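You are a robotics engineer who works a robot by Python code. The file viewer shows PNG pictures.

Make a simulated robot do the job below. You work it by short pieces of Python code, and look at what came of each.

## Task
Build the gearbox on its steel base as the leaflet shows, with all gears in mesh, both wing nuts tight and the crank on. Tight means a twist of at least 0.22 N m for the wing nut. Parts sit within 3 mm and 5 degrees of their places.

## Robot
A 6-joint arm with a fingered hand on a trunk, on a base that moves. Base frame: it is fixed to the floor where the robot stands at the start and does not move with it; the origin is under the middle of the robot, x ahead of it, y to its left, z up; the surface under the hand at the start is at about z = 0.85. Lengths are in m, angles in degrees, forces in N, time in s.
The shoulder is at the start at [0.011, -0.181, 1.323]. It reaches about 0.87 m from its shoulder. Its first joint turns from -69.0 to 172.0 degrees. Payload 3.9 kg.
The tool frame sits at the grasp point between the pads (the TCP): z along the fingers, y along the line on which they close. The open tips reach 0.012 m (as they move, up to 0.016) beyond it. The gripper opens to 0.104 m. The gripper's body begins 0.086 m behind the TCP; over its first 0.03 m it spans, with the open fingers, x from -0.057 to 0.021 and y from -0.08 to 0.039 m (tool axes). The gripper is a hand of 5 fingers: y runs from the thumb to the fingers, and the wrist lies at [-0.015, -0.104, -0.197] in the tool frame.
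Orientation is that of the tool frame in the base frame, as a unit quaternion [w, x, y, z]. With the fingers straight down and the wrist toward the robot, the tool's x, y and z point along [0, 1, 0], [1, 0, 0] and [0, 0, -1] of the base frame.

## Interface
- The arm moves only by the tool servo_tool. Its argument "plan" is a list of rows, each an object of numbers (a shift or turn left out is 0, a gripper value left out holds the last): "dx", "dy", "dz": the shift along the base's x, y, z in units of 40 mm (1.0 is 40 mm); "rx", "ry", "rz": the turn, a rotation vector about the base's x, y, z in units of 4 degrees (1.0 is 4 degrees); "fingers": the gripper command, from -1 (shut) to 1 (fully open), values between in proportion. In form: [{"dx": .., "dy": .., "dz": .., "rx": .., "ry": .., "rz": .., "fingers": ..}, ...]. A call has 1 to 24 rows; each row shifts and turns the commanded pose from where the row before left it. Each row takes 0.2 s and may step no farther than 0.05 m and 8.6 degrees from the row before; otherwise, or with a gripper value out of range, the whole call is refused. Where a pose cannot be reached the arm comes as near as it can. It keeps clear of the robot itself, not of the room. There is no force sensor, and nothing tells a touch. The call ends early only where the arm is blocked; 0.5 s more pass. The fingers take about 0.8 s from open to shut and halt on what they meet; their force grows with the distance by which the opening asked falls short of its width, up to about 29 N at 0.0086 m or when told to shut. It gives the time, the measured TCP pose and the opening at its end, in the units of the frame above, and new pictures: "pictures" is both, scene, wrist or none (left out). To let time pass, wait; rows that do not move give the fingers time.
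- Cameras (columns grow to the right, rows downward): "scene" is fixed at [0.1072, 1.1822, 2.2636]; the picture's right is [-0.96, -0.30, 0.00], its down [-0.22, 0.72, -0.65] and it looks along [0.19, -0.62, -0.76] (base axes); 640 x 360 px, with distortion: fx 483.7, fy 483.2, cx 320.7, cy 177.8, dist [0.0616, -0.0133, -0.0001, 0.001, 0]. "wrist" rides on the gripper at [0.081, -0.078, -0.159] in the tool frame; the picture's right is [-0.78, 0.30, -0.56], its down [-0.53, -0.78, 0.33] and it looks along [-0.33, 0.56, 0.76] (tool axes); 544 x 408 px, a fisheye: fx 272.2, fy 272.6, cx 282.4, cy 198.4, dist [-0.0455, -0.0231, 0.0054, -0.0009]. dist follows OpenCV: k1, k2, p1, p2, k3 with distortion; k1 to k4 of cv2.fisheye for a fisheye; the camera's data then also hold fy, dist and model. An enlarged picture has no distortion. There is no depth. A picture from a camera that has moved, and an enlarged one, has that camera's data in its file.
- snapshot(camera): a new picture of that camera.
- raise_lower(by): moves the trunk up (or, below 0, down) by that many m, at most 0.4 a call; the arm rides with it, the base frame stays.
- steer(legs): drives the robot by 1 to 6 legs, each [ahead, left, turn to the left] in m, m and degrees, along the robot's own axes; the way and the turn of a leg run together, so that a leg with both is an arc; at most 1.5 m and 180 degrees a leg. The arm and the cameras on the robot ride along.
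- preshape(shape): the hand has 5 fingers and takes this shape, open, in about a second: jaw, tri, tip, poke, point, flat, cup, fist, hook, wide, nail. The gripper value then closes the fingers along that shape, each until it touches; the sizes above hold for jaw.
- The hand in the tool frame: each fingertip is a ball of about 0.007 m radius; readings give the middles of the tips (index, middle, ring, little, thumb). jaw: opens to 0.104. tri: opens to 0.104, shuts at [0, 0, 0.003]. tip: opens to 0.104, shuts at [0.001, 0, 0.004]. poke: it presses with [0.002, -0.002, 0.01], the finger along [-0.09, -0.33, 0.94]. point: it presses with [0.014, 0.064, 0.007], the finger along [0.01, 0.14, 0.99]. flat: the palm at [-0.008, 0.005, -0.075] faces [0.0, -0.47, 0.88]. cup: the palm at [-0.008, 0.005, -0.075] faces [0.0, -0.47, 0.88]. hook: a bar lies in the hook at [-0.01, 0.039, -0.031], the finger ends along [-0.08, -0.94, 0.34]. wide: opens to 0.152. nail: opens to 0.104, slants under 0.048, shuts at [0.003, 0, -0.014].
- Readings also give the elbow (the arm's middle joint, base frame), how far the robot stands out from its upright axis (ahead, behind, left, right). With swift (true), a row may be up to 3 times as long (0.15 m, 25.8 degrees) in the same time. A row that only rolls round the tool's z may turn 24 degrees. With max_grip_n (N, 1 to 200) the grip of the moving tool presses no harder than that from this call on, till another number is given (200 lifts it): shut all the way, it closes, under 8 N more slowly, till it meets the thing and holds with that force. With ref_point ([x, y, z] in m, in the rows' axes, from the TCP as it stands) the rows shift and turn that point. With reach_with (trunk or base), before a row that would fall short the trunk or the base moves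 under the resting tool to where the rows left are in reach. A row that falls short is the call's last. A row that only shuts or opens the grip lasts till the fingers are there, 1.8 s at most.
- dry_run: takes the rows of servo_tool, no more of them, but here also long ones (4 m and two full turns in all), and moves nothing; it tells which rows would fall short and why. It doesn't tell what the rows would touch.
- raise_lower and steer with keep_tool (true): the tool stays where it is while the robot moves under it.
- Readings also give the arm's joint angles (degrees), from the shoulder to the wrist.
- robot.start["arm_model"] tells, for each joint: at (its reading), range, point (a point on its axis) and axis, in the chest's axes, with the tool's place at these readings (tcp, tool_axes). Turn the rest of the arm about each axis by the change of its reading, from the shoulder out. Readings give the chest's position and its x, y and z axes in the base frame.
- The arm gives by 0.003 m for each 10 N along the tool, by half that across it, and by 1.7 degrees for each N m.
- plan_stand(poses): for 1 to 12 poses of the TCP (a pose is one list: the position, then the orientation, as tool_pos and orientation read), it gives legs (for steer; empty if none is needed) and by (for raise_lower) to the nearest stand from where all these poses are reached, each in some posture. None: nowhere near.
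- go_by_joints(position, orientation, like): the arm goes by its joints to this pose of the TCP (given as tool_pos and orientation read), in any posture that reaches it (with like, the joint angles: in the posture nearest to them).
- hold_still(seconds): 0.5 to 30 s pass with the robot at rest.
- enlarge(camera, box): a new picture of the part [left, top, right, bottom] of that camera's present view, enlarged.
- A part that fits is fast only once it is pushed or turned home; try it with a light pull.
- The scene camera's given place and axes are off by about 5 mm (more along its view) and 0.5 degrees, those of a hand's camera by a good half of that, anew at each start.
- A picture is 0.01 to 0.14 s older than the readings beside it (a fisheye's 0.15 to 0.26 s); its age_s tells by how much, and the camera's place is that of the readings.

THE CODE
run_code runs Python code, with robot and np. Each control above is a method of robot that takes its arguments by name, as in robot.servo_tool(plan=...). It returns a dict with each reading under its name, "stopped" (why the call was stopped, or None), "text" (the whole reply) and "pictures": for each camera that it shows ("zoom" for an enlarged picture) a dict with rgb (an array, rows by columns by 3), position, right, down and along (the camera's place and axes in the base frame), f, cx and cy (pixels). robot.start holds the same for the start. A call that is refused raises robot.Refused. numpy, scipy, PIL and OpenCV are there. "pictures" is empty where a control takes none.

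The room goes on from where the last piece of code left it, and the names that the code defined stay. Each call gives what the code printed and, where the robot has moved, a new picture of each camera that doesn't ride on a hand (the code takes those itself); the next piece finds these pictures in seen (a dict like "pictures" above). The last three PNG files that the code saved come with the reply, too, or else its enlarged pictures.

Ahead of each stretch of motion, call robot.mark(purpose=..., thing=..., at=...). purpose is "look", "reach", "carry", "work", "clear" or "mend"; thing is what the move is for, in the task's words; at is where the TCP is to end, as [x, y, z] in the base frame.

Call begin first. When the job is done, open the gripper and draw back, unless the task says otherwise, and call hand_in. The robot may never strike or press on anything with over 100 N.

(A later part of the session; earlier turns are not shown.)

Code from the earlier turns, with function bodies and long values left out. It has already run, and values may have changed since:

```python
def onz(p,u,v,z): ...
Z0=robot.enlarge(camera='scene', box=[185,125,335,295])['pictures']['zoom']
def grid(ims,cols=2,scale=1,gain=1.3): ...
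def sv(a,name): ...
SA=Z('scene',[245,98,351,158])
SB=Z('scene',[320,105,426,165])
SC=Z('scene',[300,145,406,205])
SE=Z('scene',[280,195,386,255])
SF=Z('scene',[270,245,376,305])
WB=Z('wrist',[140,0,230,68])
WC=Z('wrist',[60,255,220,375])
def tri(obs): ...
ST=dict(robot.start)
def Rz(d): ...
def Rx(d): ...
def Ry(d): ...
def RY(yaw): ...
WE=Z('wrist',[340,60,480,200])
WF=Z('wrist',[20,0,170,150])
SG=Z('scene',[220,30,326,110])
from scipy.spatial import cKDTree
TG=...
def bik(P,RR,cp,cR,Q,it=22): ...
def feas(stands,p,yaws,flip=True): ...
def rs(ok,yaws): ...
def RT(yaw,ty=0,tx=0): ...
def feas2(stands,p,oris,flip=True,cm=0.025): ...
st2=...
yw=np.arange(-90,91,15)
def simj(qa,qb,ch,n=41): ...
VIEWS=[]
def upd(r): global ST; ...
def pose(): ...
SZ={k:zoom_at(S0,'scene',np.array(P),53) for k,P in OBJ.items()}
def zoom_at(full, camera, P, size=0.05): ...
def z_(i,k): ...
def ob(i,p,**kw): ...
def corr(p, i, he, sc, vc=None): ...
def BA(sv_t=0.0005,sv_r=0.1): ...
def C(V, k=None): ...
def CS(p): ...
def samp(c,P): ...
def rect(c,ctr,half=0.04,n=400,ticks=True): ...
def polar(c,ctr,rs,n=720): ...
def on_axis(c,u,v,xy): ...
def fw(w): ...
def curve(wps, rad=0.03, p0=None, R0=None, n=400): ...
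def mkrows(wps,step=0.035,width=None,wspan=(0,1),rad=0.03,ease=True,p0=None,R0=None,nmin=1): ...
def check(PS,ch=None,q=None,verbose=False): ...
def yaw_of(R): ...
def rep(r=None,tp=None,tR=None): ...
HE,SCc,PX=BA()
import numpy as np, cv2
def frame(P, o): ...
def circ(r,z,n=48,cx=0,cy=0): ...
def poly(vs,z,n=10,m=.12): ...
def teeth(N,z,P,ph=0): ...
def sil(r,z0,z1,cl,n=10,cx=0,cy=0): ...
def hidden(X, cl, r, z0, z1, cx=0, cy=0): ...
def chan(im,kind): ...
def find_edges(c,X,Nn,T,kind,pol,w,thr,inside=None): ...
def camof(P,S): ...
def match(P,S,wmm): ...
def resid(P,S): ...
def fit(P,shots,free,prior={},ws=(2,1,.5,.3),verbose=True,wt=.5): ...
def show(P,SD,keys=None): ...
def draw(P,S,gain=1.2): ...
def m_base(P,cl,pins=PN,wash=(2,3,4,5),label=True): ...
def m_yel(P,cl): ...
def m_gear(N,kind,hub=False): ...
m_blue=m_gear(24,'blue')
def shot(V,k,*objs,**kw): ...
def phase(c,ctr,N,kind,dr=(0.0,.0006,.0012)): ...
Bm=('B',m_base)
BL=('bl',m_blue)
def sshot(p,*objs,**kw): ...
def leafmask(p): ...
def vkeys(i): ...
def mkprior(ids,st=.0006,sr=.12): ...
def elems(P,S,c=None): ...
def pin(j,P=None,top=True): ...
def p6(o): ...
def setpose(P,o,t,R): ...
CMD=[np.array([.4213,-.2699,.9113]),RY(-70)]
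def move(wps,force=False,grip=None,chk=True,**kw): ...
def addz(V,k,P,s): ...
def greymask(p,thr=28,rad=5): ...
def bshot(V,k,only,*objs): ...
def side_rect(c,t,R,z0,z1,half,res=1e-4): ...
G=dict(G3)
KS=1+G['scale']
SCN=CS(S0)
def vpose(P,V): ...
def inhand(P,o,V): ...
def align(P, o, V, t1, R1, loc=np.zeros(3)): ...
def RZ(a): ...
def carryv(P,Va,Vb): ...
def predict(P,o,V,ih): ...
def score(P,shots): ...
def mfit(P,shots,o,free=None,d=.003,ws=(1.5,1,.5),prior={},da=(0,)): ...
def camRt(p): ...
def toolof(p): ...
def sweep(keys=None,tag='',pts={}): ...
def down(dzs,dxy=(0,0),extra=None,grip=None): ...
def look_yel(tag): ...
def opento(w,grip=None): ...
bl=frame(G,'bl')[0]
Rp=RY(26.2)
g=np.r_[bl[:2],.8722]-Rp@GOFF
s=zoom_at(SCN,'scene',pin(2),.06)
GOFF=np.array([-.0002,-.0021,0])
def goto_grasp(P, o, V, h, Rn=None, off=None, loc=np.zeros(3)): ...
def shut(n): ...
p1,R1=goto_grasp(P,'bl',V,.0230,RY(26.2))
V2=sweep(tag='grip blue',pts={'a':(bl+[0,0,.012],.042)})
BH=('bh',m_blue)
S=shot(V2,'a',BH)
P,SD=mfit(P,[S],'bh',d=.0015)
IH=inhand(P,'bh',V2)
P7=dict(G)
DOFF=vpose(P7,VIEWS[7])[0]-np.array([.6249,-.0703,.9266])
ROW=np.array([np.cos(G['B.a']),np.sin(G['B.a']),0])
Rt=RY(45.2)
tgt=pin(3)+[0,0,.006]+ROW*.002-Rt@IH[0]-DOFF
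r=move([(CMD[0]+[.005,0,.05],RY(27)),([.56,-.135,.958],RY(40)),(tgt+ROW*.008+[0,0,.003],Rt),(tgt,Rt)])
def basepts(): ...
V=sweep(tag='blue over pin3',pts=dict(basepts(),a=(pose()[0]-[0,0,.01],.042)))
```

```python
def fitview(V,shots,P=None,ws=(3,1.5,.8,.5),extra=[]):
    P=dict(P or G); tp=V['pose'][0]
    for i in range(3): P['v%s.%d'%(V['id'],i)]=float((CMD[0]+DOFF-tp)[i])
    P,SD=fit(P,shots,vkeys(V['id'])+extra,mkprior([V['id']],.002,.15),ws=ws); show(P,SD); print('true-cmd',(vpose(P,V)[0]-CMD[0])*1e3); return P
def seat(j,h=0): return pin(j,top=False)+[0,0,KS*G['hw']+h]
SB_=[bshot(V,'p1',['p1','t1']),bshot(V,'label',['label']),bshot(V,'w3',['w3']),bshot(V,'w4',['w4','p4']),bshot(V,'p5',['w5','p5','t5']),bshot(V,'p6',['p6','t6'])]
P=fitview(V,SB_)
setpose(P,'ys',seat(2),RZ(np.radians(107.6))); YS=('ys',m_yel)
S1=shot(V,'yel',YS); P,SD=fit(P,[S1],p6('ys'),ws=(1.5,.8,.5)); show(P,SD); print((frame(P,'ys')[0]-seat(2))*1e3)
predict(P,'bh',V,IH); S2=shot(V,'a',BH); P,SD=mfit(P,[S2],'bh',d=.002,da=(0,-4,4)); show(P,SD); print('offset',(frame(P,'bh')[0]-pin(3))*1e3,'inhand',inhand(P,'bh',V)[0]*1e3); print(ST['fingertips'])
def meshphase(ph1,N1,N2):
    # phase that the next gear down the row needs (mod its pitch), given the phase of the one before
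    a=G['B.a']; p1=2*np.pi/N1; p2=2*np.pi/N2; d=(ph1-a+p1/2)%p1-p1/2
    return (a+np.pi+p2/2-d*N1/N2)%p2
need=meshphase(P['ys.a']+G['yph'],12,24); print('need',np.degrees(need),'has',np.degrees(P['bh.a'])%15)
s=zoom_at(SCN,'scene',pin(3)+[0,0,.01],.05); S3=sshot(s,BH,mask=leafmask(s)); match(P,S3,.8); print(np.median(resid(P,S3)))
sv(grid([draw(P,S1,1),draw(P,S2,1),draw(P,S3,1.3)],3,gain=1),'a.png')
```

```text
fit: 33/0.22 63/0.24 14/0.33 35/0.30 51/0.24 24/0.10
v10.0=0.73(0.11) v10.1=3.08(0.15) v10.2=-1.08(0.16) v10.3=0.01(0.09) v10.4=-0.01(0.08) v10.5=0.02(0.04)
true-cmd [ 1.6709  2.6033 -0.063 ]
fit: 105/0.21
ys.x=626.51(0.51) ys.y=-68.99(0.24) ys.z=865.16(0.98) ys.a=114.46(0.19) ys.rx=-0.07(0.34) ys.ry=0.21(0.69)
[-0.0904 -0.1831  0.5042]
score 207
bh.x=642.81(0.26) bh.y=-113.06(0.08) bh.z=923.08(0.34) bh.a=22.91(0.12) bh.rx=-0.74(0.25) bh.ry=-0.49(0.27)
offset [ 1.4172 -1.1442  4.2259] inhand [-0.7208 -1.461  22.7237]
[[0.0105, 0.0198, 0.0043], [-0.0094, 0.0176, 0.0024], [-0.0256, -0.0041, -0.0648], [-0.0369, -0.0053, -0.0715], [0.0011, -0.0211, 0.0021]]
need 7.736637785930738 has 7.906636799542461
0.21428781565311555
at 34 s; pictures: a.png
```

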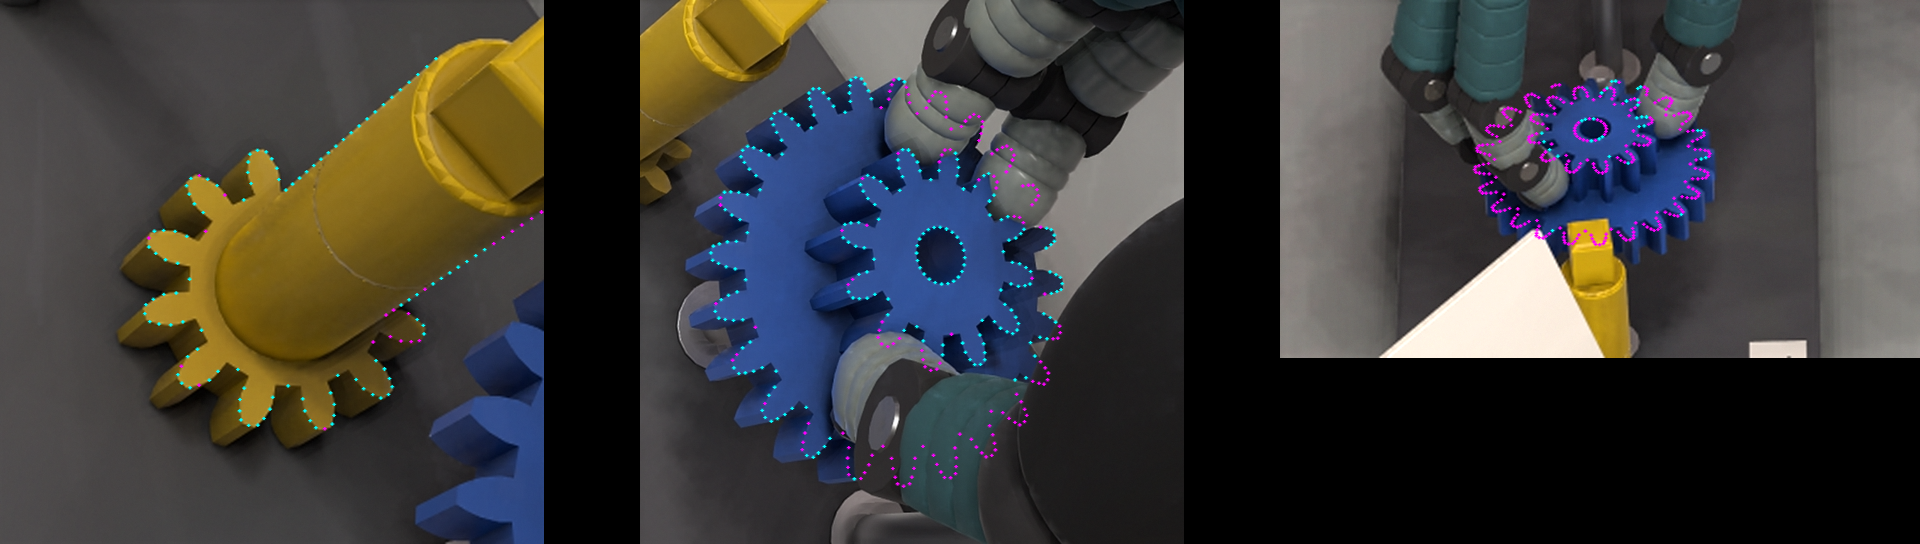

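```python
def insert(P,o,V,top,Rw,zend,lead=.0018,loc=np.zeros(3),fast=.009):
    # line the part up over the pin, enter slowly, slide down until its underside is at zend
    p1,R1=align(P,o,V,top+[0,0,lead],Rw,loc)
    rows,PS=mkrows([(p1,R1)],p0=CMD[0],R0=CMD[1],nmin=2,step=.008); rows.append({'dz':0})
    D=top[2]+lead-zend; dz=[]
    for d in [.0015,.0015,.002,.003,.006]+[fast]*12:
        rem=D-sum(dz)
        if rem<1e-5: break
        dz.append(min(d,rem if rem<=.0025 else max(rem*.6,.002),rem))
    rows+=[{'dz':-d/.04} for d in dz]
    r=upd(robot.servo_tool(plan=rows))
    if r['stopped']: print(r['text']); CMD[:]=pose()
    else: CMD[:]=[p1-[0,0,sum(dz)],R1]
    rep(r,*CMD); return r
def near(a,b,N): 
    p=2*np.pi/N; return b+(a-b+p/2)%p-p/2
IH=inhand(P,'bh',V); DOFF=vpose(P,V)[0]-CMD[0]; PB=P
r=insert(P,'bh',V,pin(3),RZ(near(need,P['bh.a'],24)),.880)
V=sweep(tag='blue above mesh',pts=dict(basepts(),a=(pose()[0]-[0,0,.01],.045)))
P=fitview(V,[bshot(V,'p1',['p1','t1']),bshot(V,'label',['label']),bshot(V,'p5',['w5','p5','t5'])],PB)
predict(P,'bh',V,IH); S2=shot(V,'a',BH); P,SD=mfit(P,[S2],'bh',d=.002); show(P,SD); print('offset',(frame(P,'bh')[0]-seat(3))*1e3,'inhand',inhand(P,'bh',V)[0]*1e3)
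S1=shot(V,'yel',YS); P,SD=fit(P,[S1],['ys.x','ys.y','ys.a'],ws=(1.5,.8,.5)); show(P,SD)
need=meshphase(P['ys.a']+G['yph'],12,24); print('need',np.degrees(need),'has',np.degrees(P['bh.a'])%15)
sv(grid([V['full'],draw(P,S2,1)],2,gain=1),'a.png')
```

```text
t=36.9 p=[ 0.6418 -0.1136  0.9044] yaw=45.08 z_axis=[-0.0047  0.0149 -0.9999] w=0.0251 err_mm=[ 1.4 -0.2  1.6] err_deg=[ 0.11 -0.22  0.05]
fit: 24/0.37 63/0.22 61/0.28
v11.0=-1.24(0.08) v11.1=2.01(0.10) v11.2=0.10(0.18) v11.3=0.01(0.10) v11.4=0.02(0.11) v11.5=-0.03(0.05)
true-cmd [1.2542 2.3098 1.8594]
score 201
bh.x=641.40(0.26) bh.y=-112.48(0.08) bh.z=881.90(0.37) bh.a=24.22(0.12) bh.rx=-0.02(0.27) bh.ry=-0.27(0.27)
offset [ 0.0069 -0.5699 17.2402] inhand [-1.2336 -1.3435 22.7402]
fit: 74/0.21
ys.x=626.40(0.05) ys.y=-69.06(0.04) ys.a=114.66(0.20)
need 7.639257169642683 has 9.21898853822054
at 37 s; pictures: scene, a.png
```

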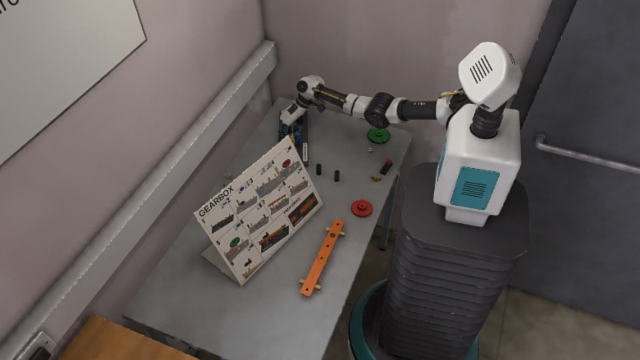

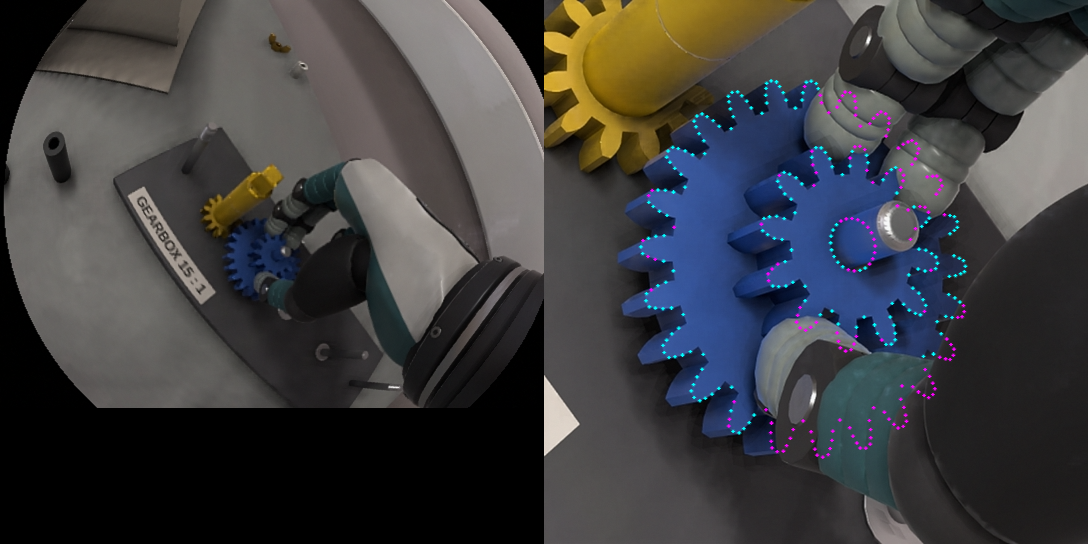

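```python
IH=inhand(P,'bh',V); DOFF=vpose(P,V)[0]-CMD[0]; PB=P
r=insert(P,'bh',V,np.r_[seat(3)[:2]+[0,.0002],.8775],RZ(near(need,P['bh.a'],24)),seat(3)[2]+.0003,lead=.002,fast=.005)
V=sweep(tag='blue seated',pts=dict(basepts(),a=(pose()[0]-[0,0,.01],.045)))
P=fitview(V,[bshot(V,'p1',['p1','t1']),bshot(V,'label',['label']),bshot(V,'p5',['w5','p5','t5'])],PB)
predict(P,'bh',V,IH); S2=shot(V,'a',BH); P,SD=mfit(P,[S2],'bh',d=.002); show(P,SD); print('offset',(frame(P,'bh')[0]-seat(3))*1e3,'inhand',inhand(P,'bh',V)[0]*1e3)
sv(grid([V['full'],draw(P,S2,1)],2,gain=1.1),'a.png')
```

```text
t=39.2 p=[ 0.6419 -0.1122  0.8876] yaw=43.59 z_axis=[-0.01    0.0173 -0.9998] w=0.0239 err_mm=[1.4 0.4 1.7] err_deg=[ 0.21 -0.17  0.14]
fit: 27/0.26 60/0.11 61/0.23
v12.0=0.33(0.07) v12.1=1.82(0.08) v12.2=-0.49(0.20) v12.3=-0.01(0.10) v12.4=-0.03(0.12) v12.5=-0.04(0.05)
true-cmd [0.8883 1.8709 1.475 ]
score 176
bh.x=641.21(0.28) bh.y=-112.13(0.10) bh.z=864.24(0.39) bh.a=23.19(0.13) bh.rx=0.18(0.29) bh.ry=0.25(0.29)
offset [-0.1896 -0.2171 -0.4154] inhand [-1.422  -1.1598 23.0672]
at 39 s; pictures: scene, a.png
```

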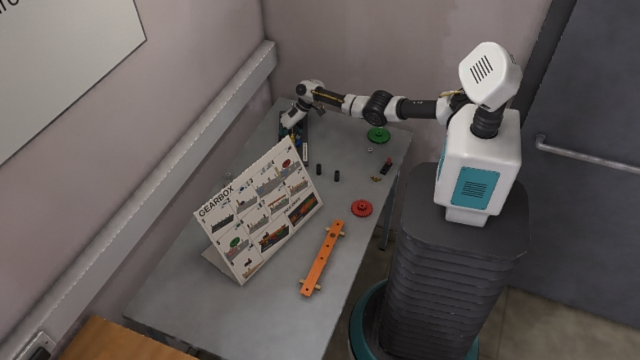

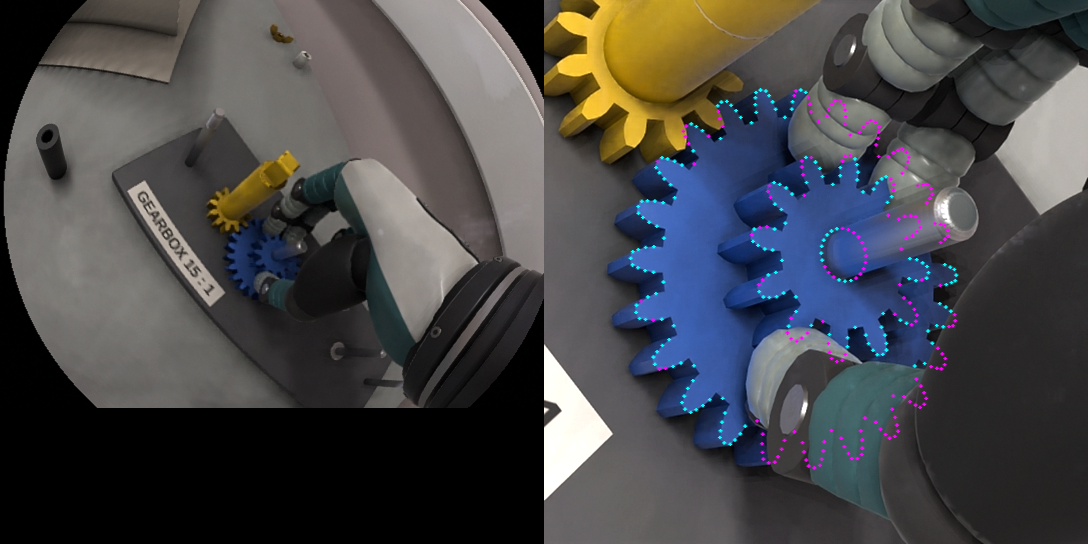

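```python
PSEAT=dict(P)
def m_tube(n,pol):
    def m(P,cl):
        ro,ri,h=P[n+'ro'],P[n+'ri'],P[n+'h']
        g=circ(ro,h,48); gb=circ(ro,0,48); u=cl[:2]/np.linalg.norm(cl[:2]); ca=ro/np.linalg.norm(cl[:2])
        return [dict(name='top',g=g,kind='lum',pol=0,thr=2.5),dict(name='in',g=circ(ri,h,32),kind='lum',pol=-1,thr=2.5),
                dict(name='sil',g=sil(ro,.002,h-.002,cl,max(4,int(h/.002))),sil=True,kind='lum',pol=0,thr=2.5),
                dict(name='bot',g=gb,kind='lum',pol=0,thr=2.5,vis=lambda:gb[1][:,:2]@u>ca+.2)]
    return m
m_short=m_tube('sh',1); m_tall=m_tube('ta',1); m_slv=m_tube('sv',-1)
G.update({'shro':.0089,'shri':.0048,'shh':.012,'taro':.0089,'tari':.0048,'tah':.024,'svro':.0089,'svri':.0048,'svh':.045})
TZ=G['bl.z']
for o,X in (('s0',PX['short']),('k1',PX['sl1']),('k2',PX['sl2'])):
    G[o+'.x'],G[o+'.y'],G[o+'.z']=X[0],X[1]-.001,TZ
SS=[shot(i,'short',('s0',m_short)) for i in (0,1,3)]+[sshot(SB,('s0',m_short))]
Q,SD=fit(G,SS,['s0.x','s0.y','shro','shri','shh'],ws=(1.5,.8,.4)); show(Q,SD)
SK_=[shot(0,'sl1',('k1',m_slv),('k2',m_slv)),shot(1,'sl1',('k1',m_slv)),shot(1,'sl2',('k2',m_slv)),shot(5,'sl1',('k1',m_slv)),sshot(SC,('k1',m_slv),('k2',m_slv))]
Q,SD=fit(Q,SK_,['k1.x','k1.y','k2.x','k2.y','svro','svri','svh'],ws=(1.5,.8,.4)); show(Q,SD)
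G=Q
sv(grid([draw(G,SS[2],1),draw(G,SK_[0],1.5)],2,gain=1),'b.png')
robot.mark(purpose='clear',thing='blue gear',at=[.637,-.114,.945])
r=opento(.046); rep(r)
s0=frame(G,'s0')[0]; Rp=RY(-35); g=s0+[0,0,.0125]-Rp@GOFF-[-.001,.002,0]
robot.mark(purpose='reach',thing='short spacer',at=[float(x) for x in g])
r=move([(CMD[0]+[-.001,0,.062],RY(42)),([.55,-.14,.955],RY(15)),(g+[.03,0,.06],RY(-33)),(g+[0,0,.022],Rp)],width=.036,wspan=(.35,.85),rad=.02)
V=sweep(tag='over short',pts={'a':(s0+[0,0,.008],.025),'g':(frame(G,'gr')[0]+[0,0,.01],.055)})
P=dict(G); S=shot(V,'a',('s0',m_short)); DP=np.array([-.001,.002,0]); 
for i in range(3): P['v%s.%d'%(V['id'],i)]=float((CMD[0]+DP-V['pose'][0])[i])
P,SD=mfit(P,[S],'s0',free=['s0.x','s0.y'],d=.002); show(P,SD); print('in tool',inhand(P,'s0',V)[0]*1e3)
P2,SD=fit(P,[S],['s0.x','s0.y','s0.z'],ws=(.6,.4)); show(P2,SD); print('in tool',inhand(P2,'s0',V)[0]*1e3)
sv(grid([V['full'],draw(P,S,1)],2,gain=1.1),'a.png')
```

```text
Traceback (most recent call last):
  File "code43", line 17, in <module>
    Q,SD=fit(G,SS,['s0.x','s0.y','shro','shri','shh'],ws=(1.5,.8,.4)); show(Q,SD)
         ~~~^^^^^^^^^^^^^^^^^^^^^^^^^^^^^^^^^^^^^^^^^^^^^^^^^^^^^^^^^
IndexError: boolean index did not match indexed array along axis 0; size of axis is 10 but size of corresponding boolean axis is 12
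at 39 s; pictures: none, as the robot has not moved
```

```python
def m_tube(n,ns):
    def m(P,cl):
        ro,ri,h=P[n+'ro'],P[n+'ri'],P[n+'h']
        g=circ(ro,h,48); gb=circ(ro,0,48); u=cl[:2]/np.linalg.norm(cl[:2]); ca=ro/np.linalg.norm(cl[:2])
        return [dict(name='top',g=g,kind='lum',pol=0,thr=2.5),dict(name='in',g=circ(ri,h,32),kind='lum',pol=-1,thr=2.5),
                dict(name='sil',g=sil(ro,.002,h-.002,cl,ns),sil=True,kind='lum',pol=0,thr=2.5),
                dict(name='bot',g=gb,kind='lum',pol=0,thr=2.5,vis=lambda:gb[1][:,:2]@u>ca+.2)]
    return m
m_short=m_tube('sh',6); m_tall=m_tube('ta',10); m_slv=m_tube('sv',18)
SS=[shot(i,'short',('s0',m_short)) for i in (0,1,3)]+[sshot(SB,('s0',m_short))]
Q,SD=fit(G,SS,['s0.x','s0.y','shro','shri','shh'],ws=(1.5,.8,.4)); show(Q,SD)
SK_=[shot(0,'sl1',('k1',m_slv),('k2',m_slv)),shot(1,'sl1',('k1',m_slv)),shot(1,'sl2',('k2',m_slv)),shot(5,'sl1',('k1',m_slv)),sshot(SC,('k1',m_slv),('k2',m_slv))]
Q,SD=fit(Q,SK_,['k1.x','k1.y','k2.x','k2.y','svro','svri','svh'],ws=(1.5,.8,.4)); show(Q,SD)
G=Q
sv(grid([draw(G,SS[2],1),draw(G,SK_[0],1.5)],2,gain=1),'b.png')
robot.mark(purpose='clear',thing='blue gear',at=[.637,-.114,.945])
r=opento(.046); rep(r)
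s0=frame(G,'s0')[0]; Rp=RY(-35); g=s0+[0,0,.0125]-Rp@GOFF-[-.001,.002,0]
robot.mark(purpose='reach',thing='short spacer',at=[float(x) for x in g])
r=move([(CMD[0]+[-.001,0,.062],RY(42)),([.55,-.14,.955],RY(15)),(g+[.03,0,.06],RY(-33)),(g+[0,0,.022],Rp)],width=.036,wspan=(.35,.85),rad=.02)
V=sweep(tag='over short',pts={'a':(s0+[0,0,.008],.025),'g':(frame(G,'gr')[0]+[0,0,.01],.055)})
P=dict(G); S=shot(V,'a',('s0',m_short)); DP=np.array([-.001,.002,0]); 
for i in range(3): P['v%s.%d'%(V['id'],i)]=float((CMD[0]+DP-V['pose'][0])[i])
P,SD=mfit(P,[S],'s0',free=['s0.x','s0.y'],d=.002); show(P,SD); print('in tool',inhand(P,'s0',V)[0]*1e3)
P2,SD=fit(P,[S],['s0.x','s0.y','s0.z'],ws=(.6,.4)); show(P2,SD); print('in tool',inhand(P2,'s0',V)[0]*1e3)
sv(grid([V['full'],draw(P,S,1)],2,gain=1.1),'a.png')
```

```text
fit: 78/0.10 73/0.15 87/0.18 95/0.07
s0.x=333.83(0.04) s0.y=-171.40(0.03) shro=8.92(0.02) shri=4.42(0.09) shh=12.04(0.09)
fit: 203/0.13 95/0.17 80/0.17 87/0.35 213/0.18
k1.x=496.34(0.05) k1.y=3.20(0.05) k2.x=420.40(0.05) k2.y=15.07(0.05) svro=9.86(0.02) svri=4.97(0.10) svh=46.66(0.11)
t=41.3 p=[ 0.6416 -0.1127  0.8857] yaw=43.59 z_axis=[-0.0126  0.0163 -0.9998] w=0.0471
check: err 0.0000 margin 19 maxstep 13 (0.067, 'wall:elbow') [-30.  40.   0. 123.   0. -69.  67.]
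t=45.5 p=[ 0.3371 -0.1738  0.8839] yaw=-34.82 z_axis=[ 0.0045  0.0001 -1.    ] w=0.0363 err_mm=[0.4 0.6 0.1] err_deg=[ 0.   -0.26  0.18]
score 38
s0.x=334.50(0.03) s0.y=-168.88(0.04)
in tool [ 2.2257 -3.0348 34.4986]
fit: 85/0.25
s0.x=334.61(0.06) s0.y=-169.68(0.33) s0.z=847.98(0.58)
in tool [ 1.6197 -2.4938 35.7935]
at 46 s; pictures: scene, b.png, a.png
```

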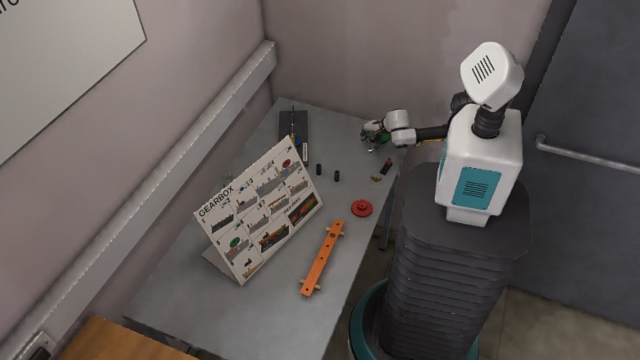

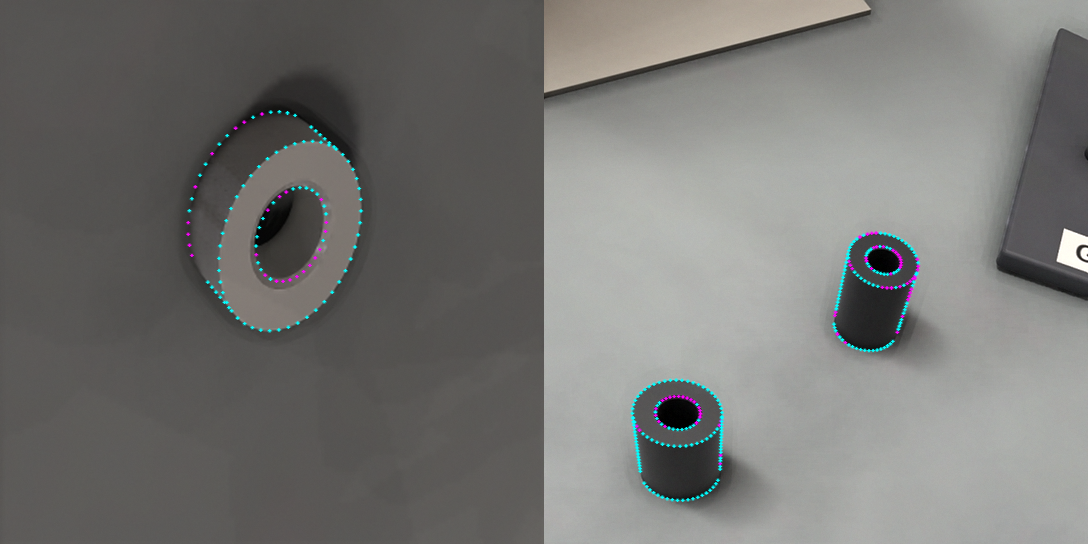

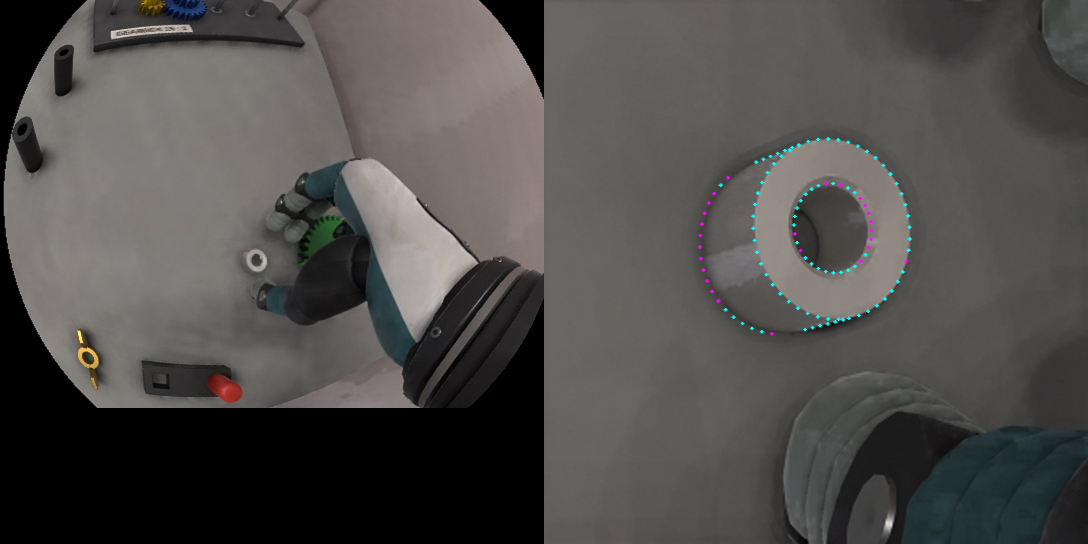

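```python
GOFF=np.array([-.0004,-.0016,0])
for k in 'xyz': P['s0.'+k]=(P['s0.'+k]+P2['s0.'+k])/2
p1,R1=goto_grasp(P,'s0',V,.0118,RY(-35)); print(p1-CMD[0])
r=move([(p1+[0,0,.012],R1),(p1,R1)],step=.012,width=.03)
r=shut(10)
V2=sweep(tag='grip short',pts={'a':(s0+[0,0,.008],.025)})
carryv(P,V,V2); SHh=('sp',m_short); setpose(P,'sp',*frame(P,'s0'))
S=shot(V2,'a',SHh); P,SD=mfit(P,[S],'sp',free=['sp.x','sp.y','sp.z'],d=.0015); show(P,SD); IH=inhand(P,'sp',V2); print(IH[0]*1e3,IH[1][:,2])
sv(draw(P,S,1.2),'a.png')
```

```text
[ 0.0004  0.0026 -0.0233]
check: err 0.0000 margin 21 maxstep 4 (0.05, 'table:wrist') [-27.  33.   0. 119.  -3. -67.  62.]
t=46.4 p=[ 0.3379 -0.1725  0.8606] yaw=-35.23 z_axis=[-0.0036 -0.0018 -1.    ] w=0.0287 err_mm=[ 0.8 -0.6  0.2] err_deg=[-0.09  0.1   0.04]
t=47.9 p=[ 0.3381 -0.1724  0.861 ] yaw=-35.23 z_axis=[-0.0009 -0.0027 -1.    ] w=0.0112
[[0.0098, 0.0089, 0.004], [-0.0078, 0.0112, 0.0043], [-0.0259, -0.0066, -0.0567], [-0.0369, -0.008, -0.0634], [0.0002, -0.0149, 0.0021]]
score 35
sp.x=333.34(0.05) sp.y=-171.04(0.36) sp.z=848.07(0.53)
[-3.5365 -1.9523 13.2699] [-0.001   0.0012 -1.    ]
at 48 s; pictures: scene, a.png
```

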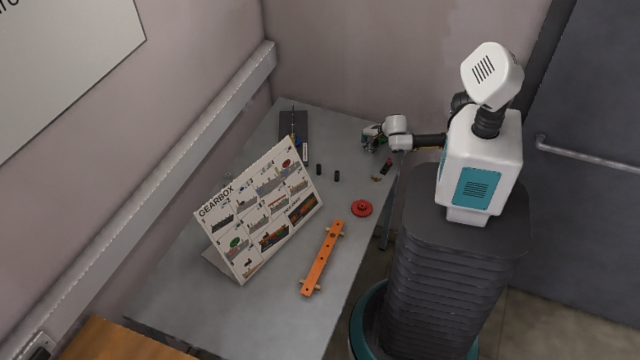

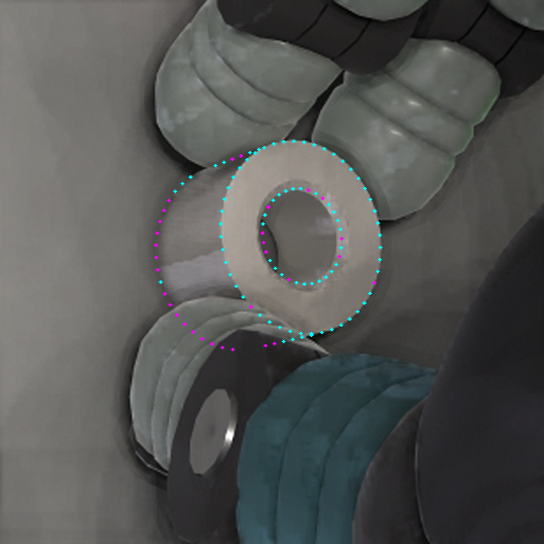

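```python
DOFF=np.array([.0012,.002,.0007])
Rt=RY(19); tgt=pin(4)+[0,0,.0055]-Rt@IH[0]-DOFF; print(tgt)
robot.mark(purpose='carry',thing='short spacer',at=[float(x) for x in tgt-[0,0,.058]])
r=move([(CMD[0]+[.008,0,.05],RY(-35)),([.56,-.17,.95],RY(5)),(tgt+[-.003,0,.006],Rt),(tgt,Rt)])
V=sweep(tag='short over pin4',pts=dict(basepts(),a=(pose()[0]-[0,0,.005],.025),bl=(seat(3,.012),.04)))
sv(grid([V['full']]+[V['z'][k] for k in ('a','bl','w4','p5','p6')],3,.7),'a.png')
```

```text
[ 0.6581 -0.1602  0.937 ]
check: err 0.0000 margin 20 maxstep 13 (0.05, 'table:wrist') [ 48.  23.   0.  48.  35. -66. -33.]
t=51.0 p=[ 0.6595 -0.1595  0.9376] yaw=18.96 z_axis=[ 0.006  -0.0019 -1.    ] w=0.0103 err_mm=[1.4 0.7 0.6] err_deg=[-0.11 -0.35 -0.04]
at 51 s; pictures: scene, a.png
```

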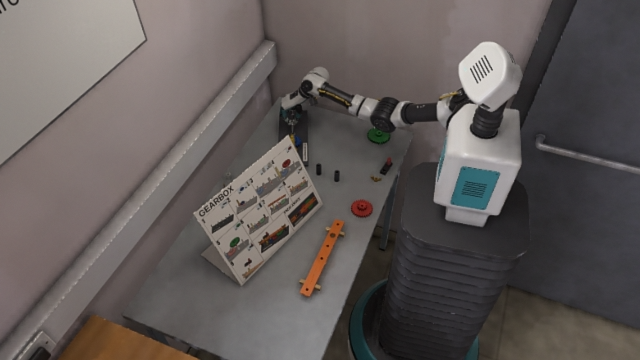

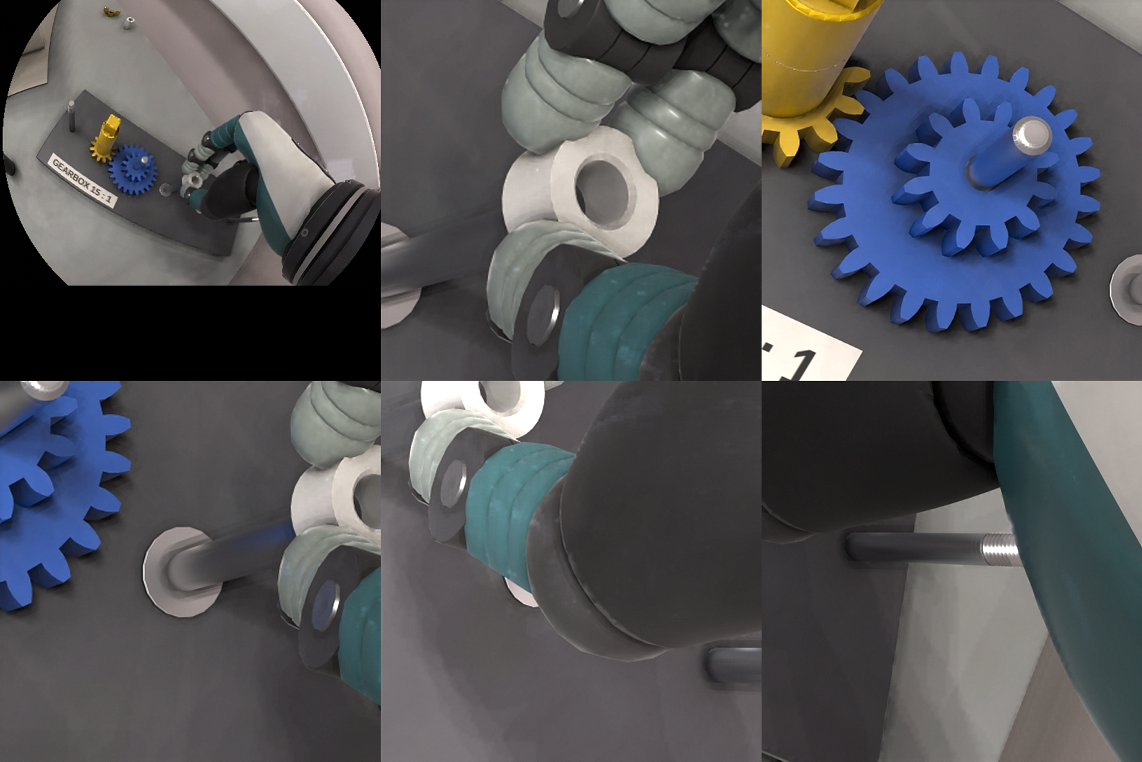

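```python
for k in PSEAT:
    if k.startswith(('ys.','bh.')): G[k]=PSEAT[k]
BS=('bs',m_blue); setpose(G,'bs',seat(3),RZ(G['bh.a']))
P=fitview(V,[bshot(V,'p1',['p1','t1']),bshot(V,'label',['label']),bshot(V,'w4',['w4','p4']),bshot(V,'p6',['p6'])])
S1=shot(V,'bl',BS); P,SD=mfit(P,[S1],'bs',d=.0005,da=(0,-4,4)); show(P,SD); print('blue off',(frame(P,'bs')[0]-seat(3))*1e3)
predict(P,'sp',V,IH); S2=shot(V,'a',SHh); s=zoom_at(SCN,'scene',pin(4)+[0,0,.01],.045); S3=sshot(s,SHh)
def p5(o): return [o+'.'+k for k in ('x','y','z','rx','ry')]
P,SD=mfit(P,[S2],'sp',free=p5('sp'),d=.001); show(P,SD); print('offset',(frame(P,'sp')[0]-pin(4))*1e3,'inhand',inhand(P,'sp',V)[0]*1e3)
P,SD=fit(P,[S2,S3],p5('sp'),ws=(1,.6,.4)); show(P,SD); print('offset',(frame(P,'sp')[0]-pin(4))*1e3,'inhand',inhand(P,'sp',V)[0]*1e3)
im=draw(P,dict(S3,objs=[SHh,Bm],M=None) if False else sshot(s,SHh,Bm),1.3)
sv(grid([draw(P,S2,1),cv2.resize(im[60:330,190:450],None,fx=2,fy=2,interpolation=cv2.INTER_CUBIC)],2,gain=1),'a.png')
```

```text
fit: 34/0.28 59/0.07 45/0.28 22/0.21
v15.0=0.02(0.11) v15.1=1.54(0.16) v15.2=-0.04(0.23) v15.3=0.02(0.12) v15.4=0.07(0.10) v15.5=0.00(0.04)
true-cmd [ 1.7785  2.8996 -0.3414]
score 309
bs.x=641.30(0.14) bs.y=-112.09(0.06) bs.z=863.74(0.31) bs.a=22.92(0.06) bs.rx=-0.06(0.22) bs.ry=-0.18(0.21)
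blue off [-0.1003 -0.1719 -0.9189]
score 14
sp.x=660.97(0.45) sp.y=-162.02(0.21) sp.z=921.62(0.64) sp.rx=-0.03(0.48) sp.ry=3.41(0.65)
offset [2.3134 0.1886 2.7308] inhand [-4.7707 -0.6247 14.9955]
fit: 60/1.21 18/0.49
sp.x=660.31(0.26) sp.y=-161.62(0.16) sp.z=922.96(0.36) sp.rx=0.12(0.54) sp.ry=3.14(0.65)
offset [1.6594 0.5908 4.0674] inhand [-4.1771 -1.1046 13.6564]
at 51 s; pictures: a.png
```

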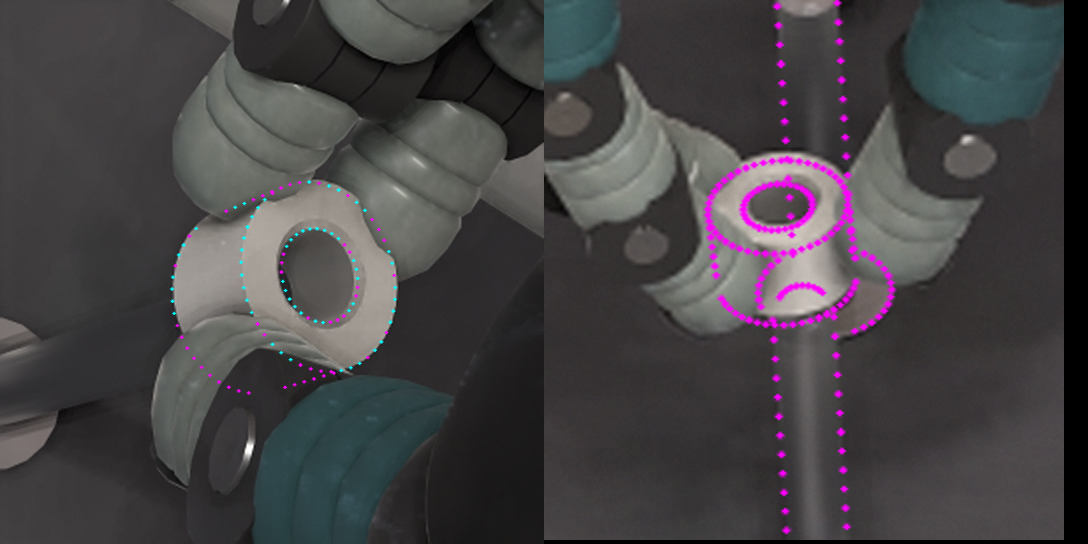

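```python
def tfit(P,shots,o,free=None,tilts=(-8,0,8),dz=(0,),ws=(1.5,1,.6,.4),piv=.008):
    best=None; t0,R0=frame(P,o)
    for a in tilts:
      for b in tilts:
       for z in dz:
        Q=dict(P); dR=Rx(a)@Ry(b); c=t0+R0@[0,0,piv]; setpose(Q,o,c-dR@R0@[0,0,piv]+[0,0,z],dR@R0)
        Q,SD=fit(Q,shots,free or p5(o),{o+'.rx':(0,.3),o+'.ry':(0,.3)},ws=ws,verbose=False); s=score(Q,shots)
        if best is None or s>best[0]: best=(s,Q,SD)
    score(best[1],shots); print('score',best[0],[len(resid(best[1],S)) for S in shots]); return best[1],best[2]
P,SD=tfit(P,[S2,S3],'sp',dz=(0,.002)); show(P,SD); print('offset',(frame(P,'sp')[0]-pin(4))*1e3,'inhand',inhand(P,'sp',V)[0]*1e3,inhand(P,'sp',V)[1][:,2])
im=draw(P,S3,1.3)
sv(grid([draw(P,S2,1),cv2.resize(im[60:330,190:450],None,fx=2,fy=2,interpolation=cv2.INTER_CUBIC)],2,gain=1),'a.png')
```

```text
score 49 [66, 36]
sp.x=659.21(0.27) sp.y=-161.16(0.14) sp.z=924.27(0.27) sp.rx=0.33(0.58) sp.ry=4.38(0.90)
offset [0.5524 1.0501 5.3839] inhand [-3.3815 -1.9942 12.3352] [-0.0305  0.0753 -0.9967]
at 51 s; pictures: a.png
```

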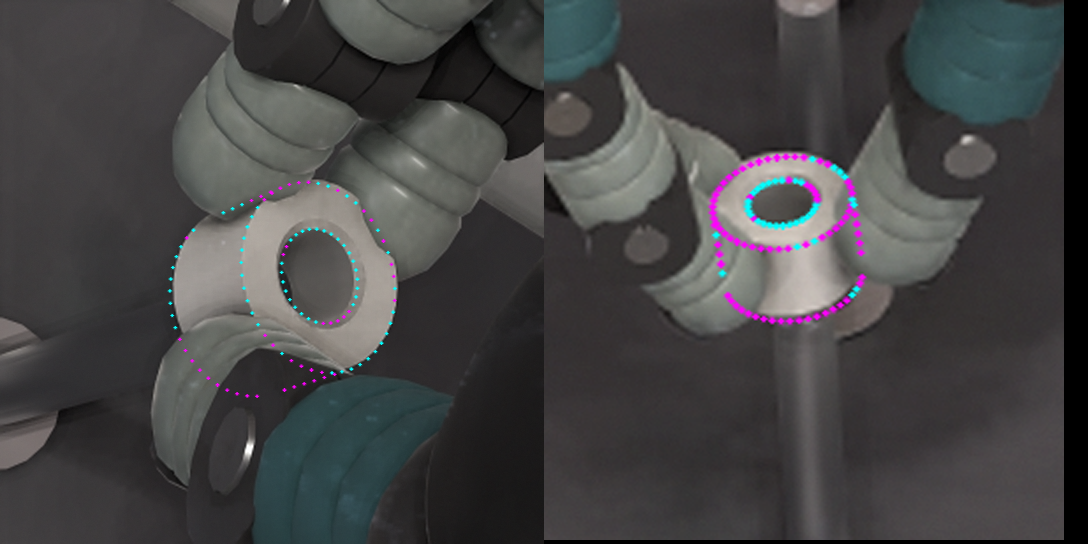

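```python
IH=inhand(P,'sp',V); DOFF=vpose(P,V)[0]-CMD[0]; PB=P
P['sp.ry']=np.radians(4.0)
r=insert(P,'sp',V,pin(4),RZ(P['sp.a']),seat(4)[2]+.0025)
V=sweep(tag='short down',pts=dict(basepts(),a=(pose()[0]-[0,0,.0],.035)))
print(ST['fingertips'])
sv(grid([V['full'],V['z']['a']],2,gain=1.1),'a.png')
```

```text
t=54.8 p=[ 0.6598 -0.1597  0.88  ] yaw=19.06 z_axis=[ 0.0741 -0.0062 -0.9972] w=0.0099 err_mm=[3.1 1.5 0.2] err_deg=[-0.03 -0.25  0.06]
[[0.0089, 0.0092, 0.0034], [-0.0089, 0.0113, 0.0033], [-0.0251, -0.0043, -0.0665], [-0.0365, -0.0062, -0.0701], [0.001, -0.014, 0.0029]]
at 55 s; pictures: scene, a.png
```

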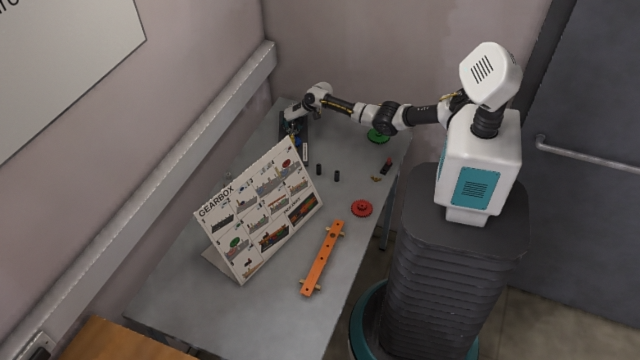

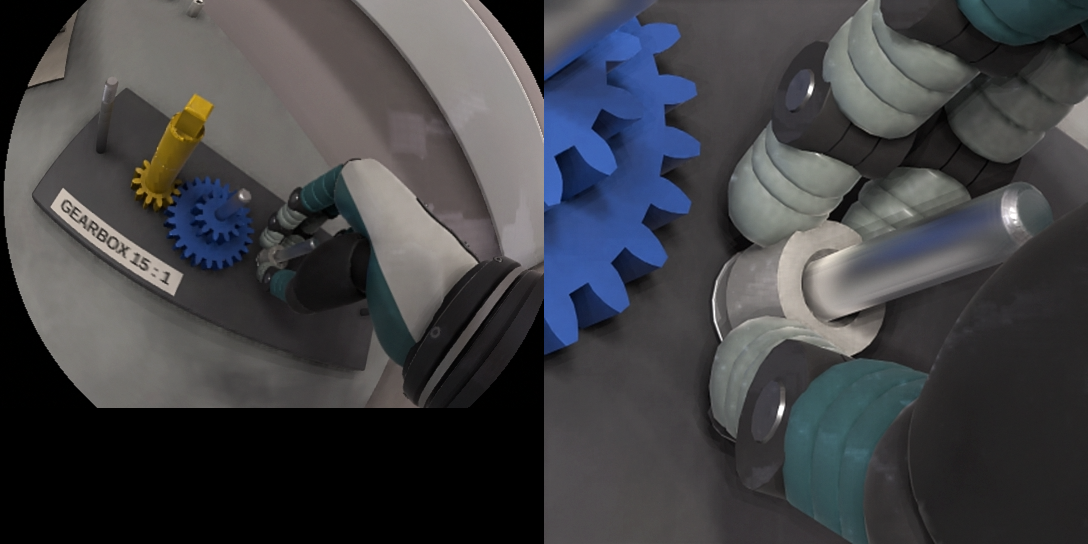

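```python
def c0(p): return camof(G,dict(p=p,V=VIEWS[0]))
dt,_=tri([(CS(SG),331,56),(c0(WE),310,300)]); db,_=tri([(CS(SG),340,145),(c0(WE),186,369)]); lt,e=tri([(CS(SA),263,222),(c0(WF),430,208)]); print(dt,db,lt,e)
lb=onz(c0(WF),266,513,TZ); lk=onz(c0(WF),439,470,TZ); lbl=onz(CS(Z0),280,338,TZ); ltl=onz(CS(Z0),180,186,lt[2]); print(lb,lk,lbl,ltl)
fe=np.array([onz(CS(SC),510,355,TZ),onz(CS(SE),505,355,TZ),onz(CS(SF),440,355,TZ),onz(c0(WC),0,85,TZ),onz(c0(WC),543,265,TZ),onz(CS(SB),560,166,TZ)]); FEc=np.polyfit(fe[:,1],fe[:,0],1); print('front edge',FEc)
print('back edge',onz(c0(WB),60,38,TZ),onz(c0(WB),540,487,TZ),onz(CS(SA),204,0,TZ))
DUCT=np.r_[dt[:2],0]; LT0=lt;LT1=ltl;LB0=lb;LK0=lk
LPTS=np.array([b+(LT0-b)*t+(LT1-LT0)*s for s in np.linspace(0,1,30) for t in np.linspace(0,1,22) for b in (LB0,LK0)]); LTREE=cKDTree(LPTS)
def trunk_gap(x,y,h):
    cs=np.array([[.14,.085],[.113,.143],[.06,.163],[-.17,.163],[-.22,.11],[-.23,.05]]); cs=np.r_[cs,cs*[1,-1]]
    P=(Rz(h)[:2,:2]@cs.T).T+[x,y]
    return float((np.polyval(FEc,P[:,1])-P[:,0]).min())
G.update({'t0.x':.8184,'t0.y':.128,'t0.z':TZ})
ST_=[shot(5,'tall',('t0',m_tall)),shot(0,WB,('t0',m_tall)),sshot(SD,('t0',m_tall))]
Q,SD=mfit(G,ST_,'t0',free=['t0.x','t0.y','tah'],d=.002); show(Q,SD); G=Q
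TG['tall']=[G['t0.x'],G['t0.y'],TZ+.021]
st2=[(x,y,h,dz) for x in (0,.02,.04,.06) for y in (.05,.1,.15,.2,.25) for h in (20,30,40,50,60,70) for dz in (0,-.06,-.12,-.18,-.24) if trunk_gap(x,y,h)>0.015]
yw=np.arange(20,111,10)
for ty in (0,-15):
    ok,Qq,c=feas2(st2,TG['tall'],[(y,ty) for y in yw],cm=.015)
    print(ty)
    for h in (20,30,40,50,60,70):
        ii=[i for i in np.argsort(-(ok*np.minimum(c,.05)).max(1)-.002*ok.sum(1)) if st2[i][2]==h and ok[i].any()][:3]
        for i in ii: j=(ok[i]*c[i]).argmax(); print('  ',st2[i],rs(ok[i],yw),yw[j],np.round(Qq[i][j]),c[i][j].round(3))
```

```text
[ 0.8101 -0.4103  1.1117] [ 0.8118 -0.4158  1.0075] [0.5738 0.0916 1.1152] [0.0005, 0.0005]
[0.4376 0.1488 0.8493] [0.6165 0.0782 0.8493] [0.5907 0.5357 0.8493] [0.7278 0.4831 1.1152]
front edge [0.085 0.215]
back edge [0.8634 0.3231 0.8493] [0.8419 0.0207 0.8493] [ 0.8031 -0.3756  0.8493]
Traceback (most recent call last):
  File "code50", line 15, in <module>
    Q,SD=mfit(G,ST_,'t0',free=['t0.x','t0.y','tah'],d=.002); show(Q,SD); G=Q
         ~~~~^^^^^^^^^^^^^^^^^^^^^^^^^^^^^^^^^^^^^^^^^^^^^^
  File "code34", line 11, in mfit
    Q,SD=fit(Q,shots,free or p6(o),prior,ws=ws,verbose=False); s=score(Q,shots)
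         ~~~^^^^^^^^^^^^^^^^^^^^^^^^^^^^^^^^^^^^^^^^^^^^^^^^^
  File "code27", line 3, in elems
    c=c or camof(P,S); out=[]; k=1+P.get('scale',0)
           ~~~~~^^^^^
  File "code18", line 21, in corr
    c=dict(p); pos=np.array(p['position']); A=np.array([p['right'],p['down'],p['along']]).T
                            ~^^^^^^^^^^^^
KeyError: 'position'
at 55 s; pictures: none, as the robot has not moved
```

```python
ST_=[shot(5,'tall',('t0',m_tall)),shot(0,WB,('t0',m_tall)),sshot(SZ['tall'],('t0',m_tall))]
Q,SD=mfit(G,ST_,'t0',free=['t0.x','t0.y','tah'],d=.002); show(Q,SD); G=Q
TG['tall']=[G['t0.x'],G['t0.y'],TZ+.021]
st2=[(x,y,h,dz) for x in (0,.02,.04,.06) for y in (.05,.1,.15,.2,.25) for h in (20,30,40,50,60,70) for dz in (0,-.06,-.12,-.18,-.24) if trunk_gap(x,y,h)>0.015]
yw=np.arange(20,111,10)
for ty in (0,-15):
    ok,Qq,c=feas2(st2,TG['tall'],[(y,ty) for y in yw],cm=.015)
    print(ty)
    for h in (20,30,40,50,60,70):
        ii=[i for i in np.argsort(-(ok*np.minimum(c,.05)).max(1)-.002*ok.sum(1)) if st2[i][2]==h and ok[i].any()][:3]
        for i in ii: j=(ok[i]*c[i]).argmax(); print('  ',st2[i],rs(ok[i],yw),yw[j],np.round(Qq[i][j]),c[i][j].round(3))
sv(grid([draw(G,ST_[0],1),VIEWS[5]['z']['nut2']],2,gain=1),'a.png')
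```

```text
score 238
t0.x=819.00(0.11) t0.y=126.94(0.07) tah=23.88(0.11)
0
   (0.02, 0.1, 50, -0.18)  50..50 50 [ 43.  47.   0.  60.  49. -76. -22.] 0.017
   (0.02, 0.05, 50, -0.18)  50..50 50 [ 49.  40.   0.  55.  41. -76. -22.] 0.017
   (0.02, 0.15, 50, -0.18)  50..50 50 [ 37.  54.   0.  62.  58. -74. -23.] 0.016
   (0.02, 0.1, 60, -0.18)  20..50 40 [  3.  76.   0.  77.  70. -54.   9.] 0.038
   (0.02, 0.1, 60, -0.24)  20..20 40..50 40 [ -2.  88.   0.  79.  82. -51.  12.] 0.037
   (0, 0.1, 60, -0.24)  20..50 40 [-30. 110.   0.  70. 120. -31.  -1.] 0.032
   (0.02, 0.05, 70, -0.06)  20..50 40 [-16.  74.   0.  70.  71. -33.  15.] 0.037
   (0.04, 0.25, 70, 0)  40..50 40 [-47.  69.   0.  43.  -5.  27.  97.] 0.041
   (0, 0.1, 70, -0.06)  20..50 40 [-22.  78.   0.  63.  90. -29.   1.] 0.034
-15
   (0.02, 0.1, 50, -0.12)  70..80 80 [ 40.  46.   0.  55.  58. -70. -62.] 0.024
   (0.02, 0.15, 50, -0.18)  70..80 80 [ 36.  56.   0.  63.  67. -75. -58.] 0.023
   (0.02, 0.1, 50, -0.18)  70..80 80 [ 42.  49.   0.  61.  58. -77. -56.] 0.023
   (0.02, 0.1, 60, -0.18)  50..80 70 [ -1.  80.   0.  77.  84. -47. -29.] 0.037
   (0.02, 0.1, 60, -0.12)  60..80 70 [  4.  69.   0.  73.  75. -49. -34.] 0.038
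   (0.02, 0.05, 60, -0.18)  60..80 70 [ 20.  64.   0.  74.  64. -63. -30.] 0.037
   (0, 0.15, 70, -0.06)  70..80 70 [-36.  87.   0.  54. 146. -28. -74.] 0.043
   (0.02, 0.1, 70, 0)  60..80 70 [-15.  69.   0.  60.  96. -29. -47.] 0.04
   (0.04, 0.25, 70, 0)  70..80 70 [-45.  68.   0.  42.  -3.  35.  61.] 0.041
at 55 s; pictures: a.png
```

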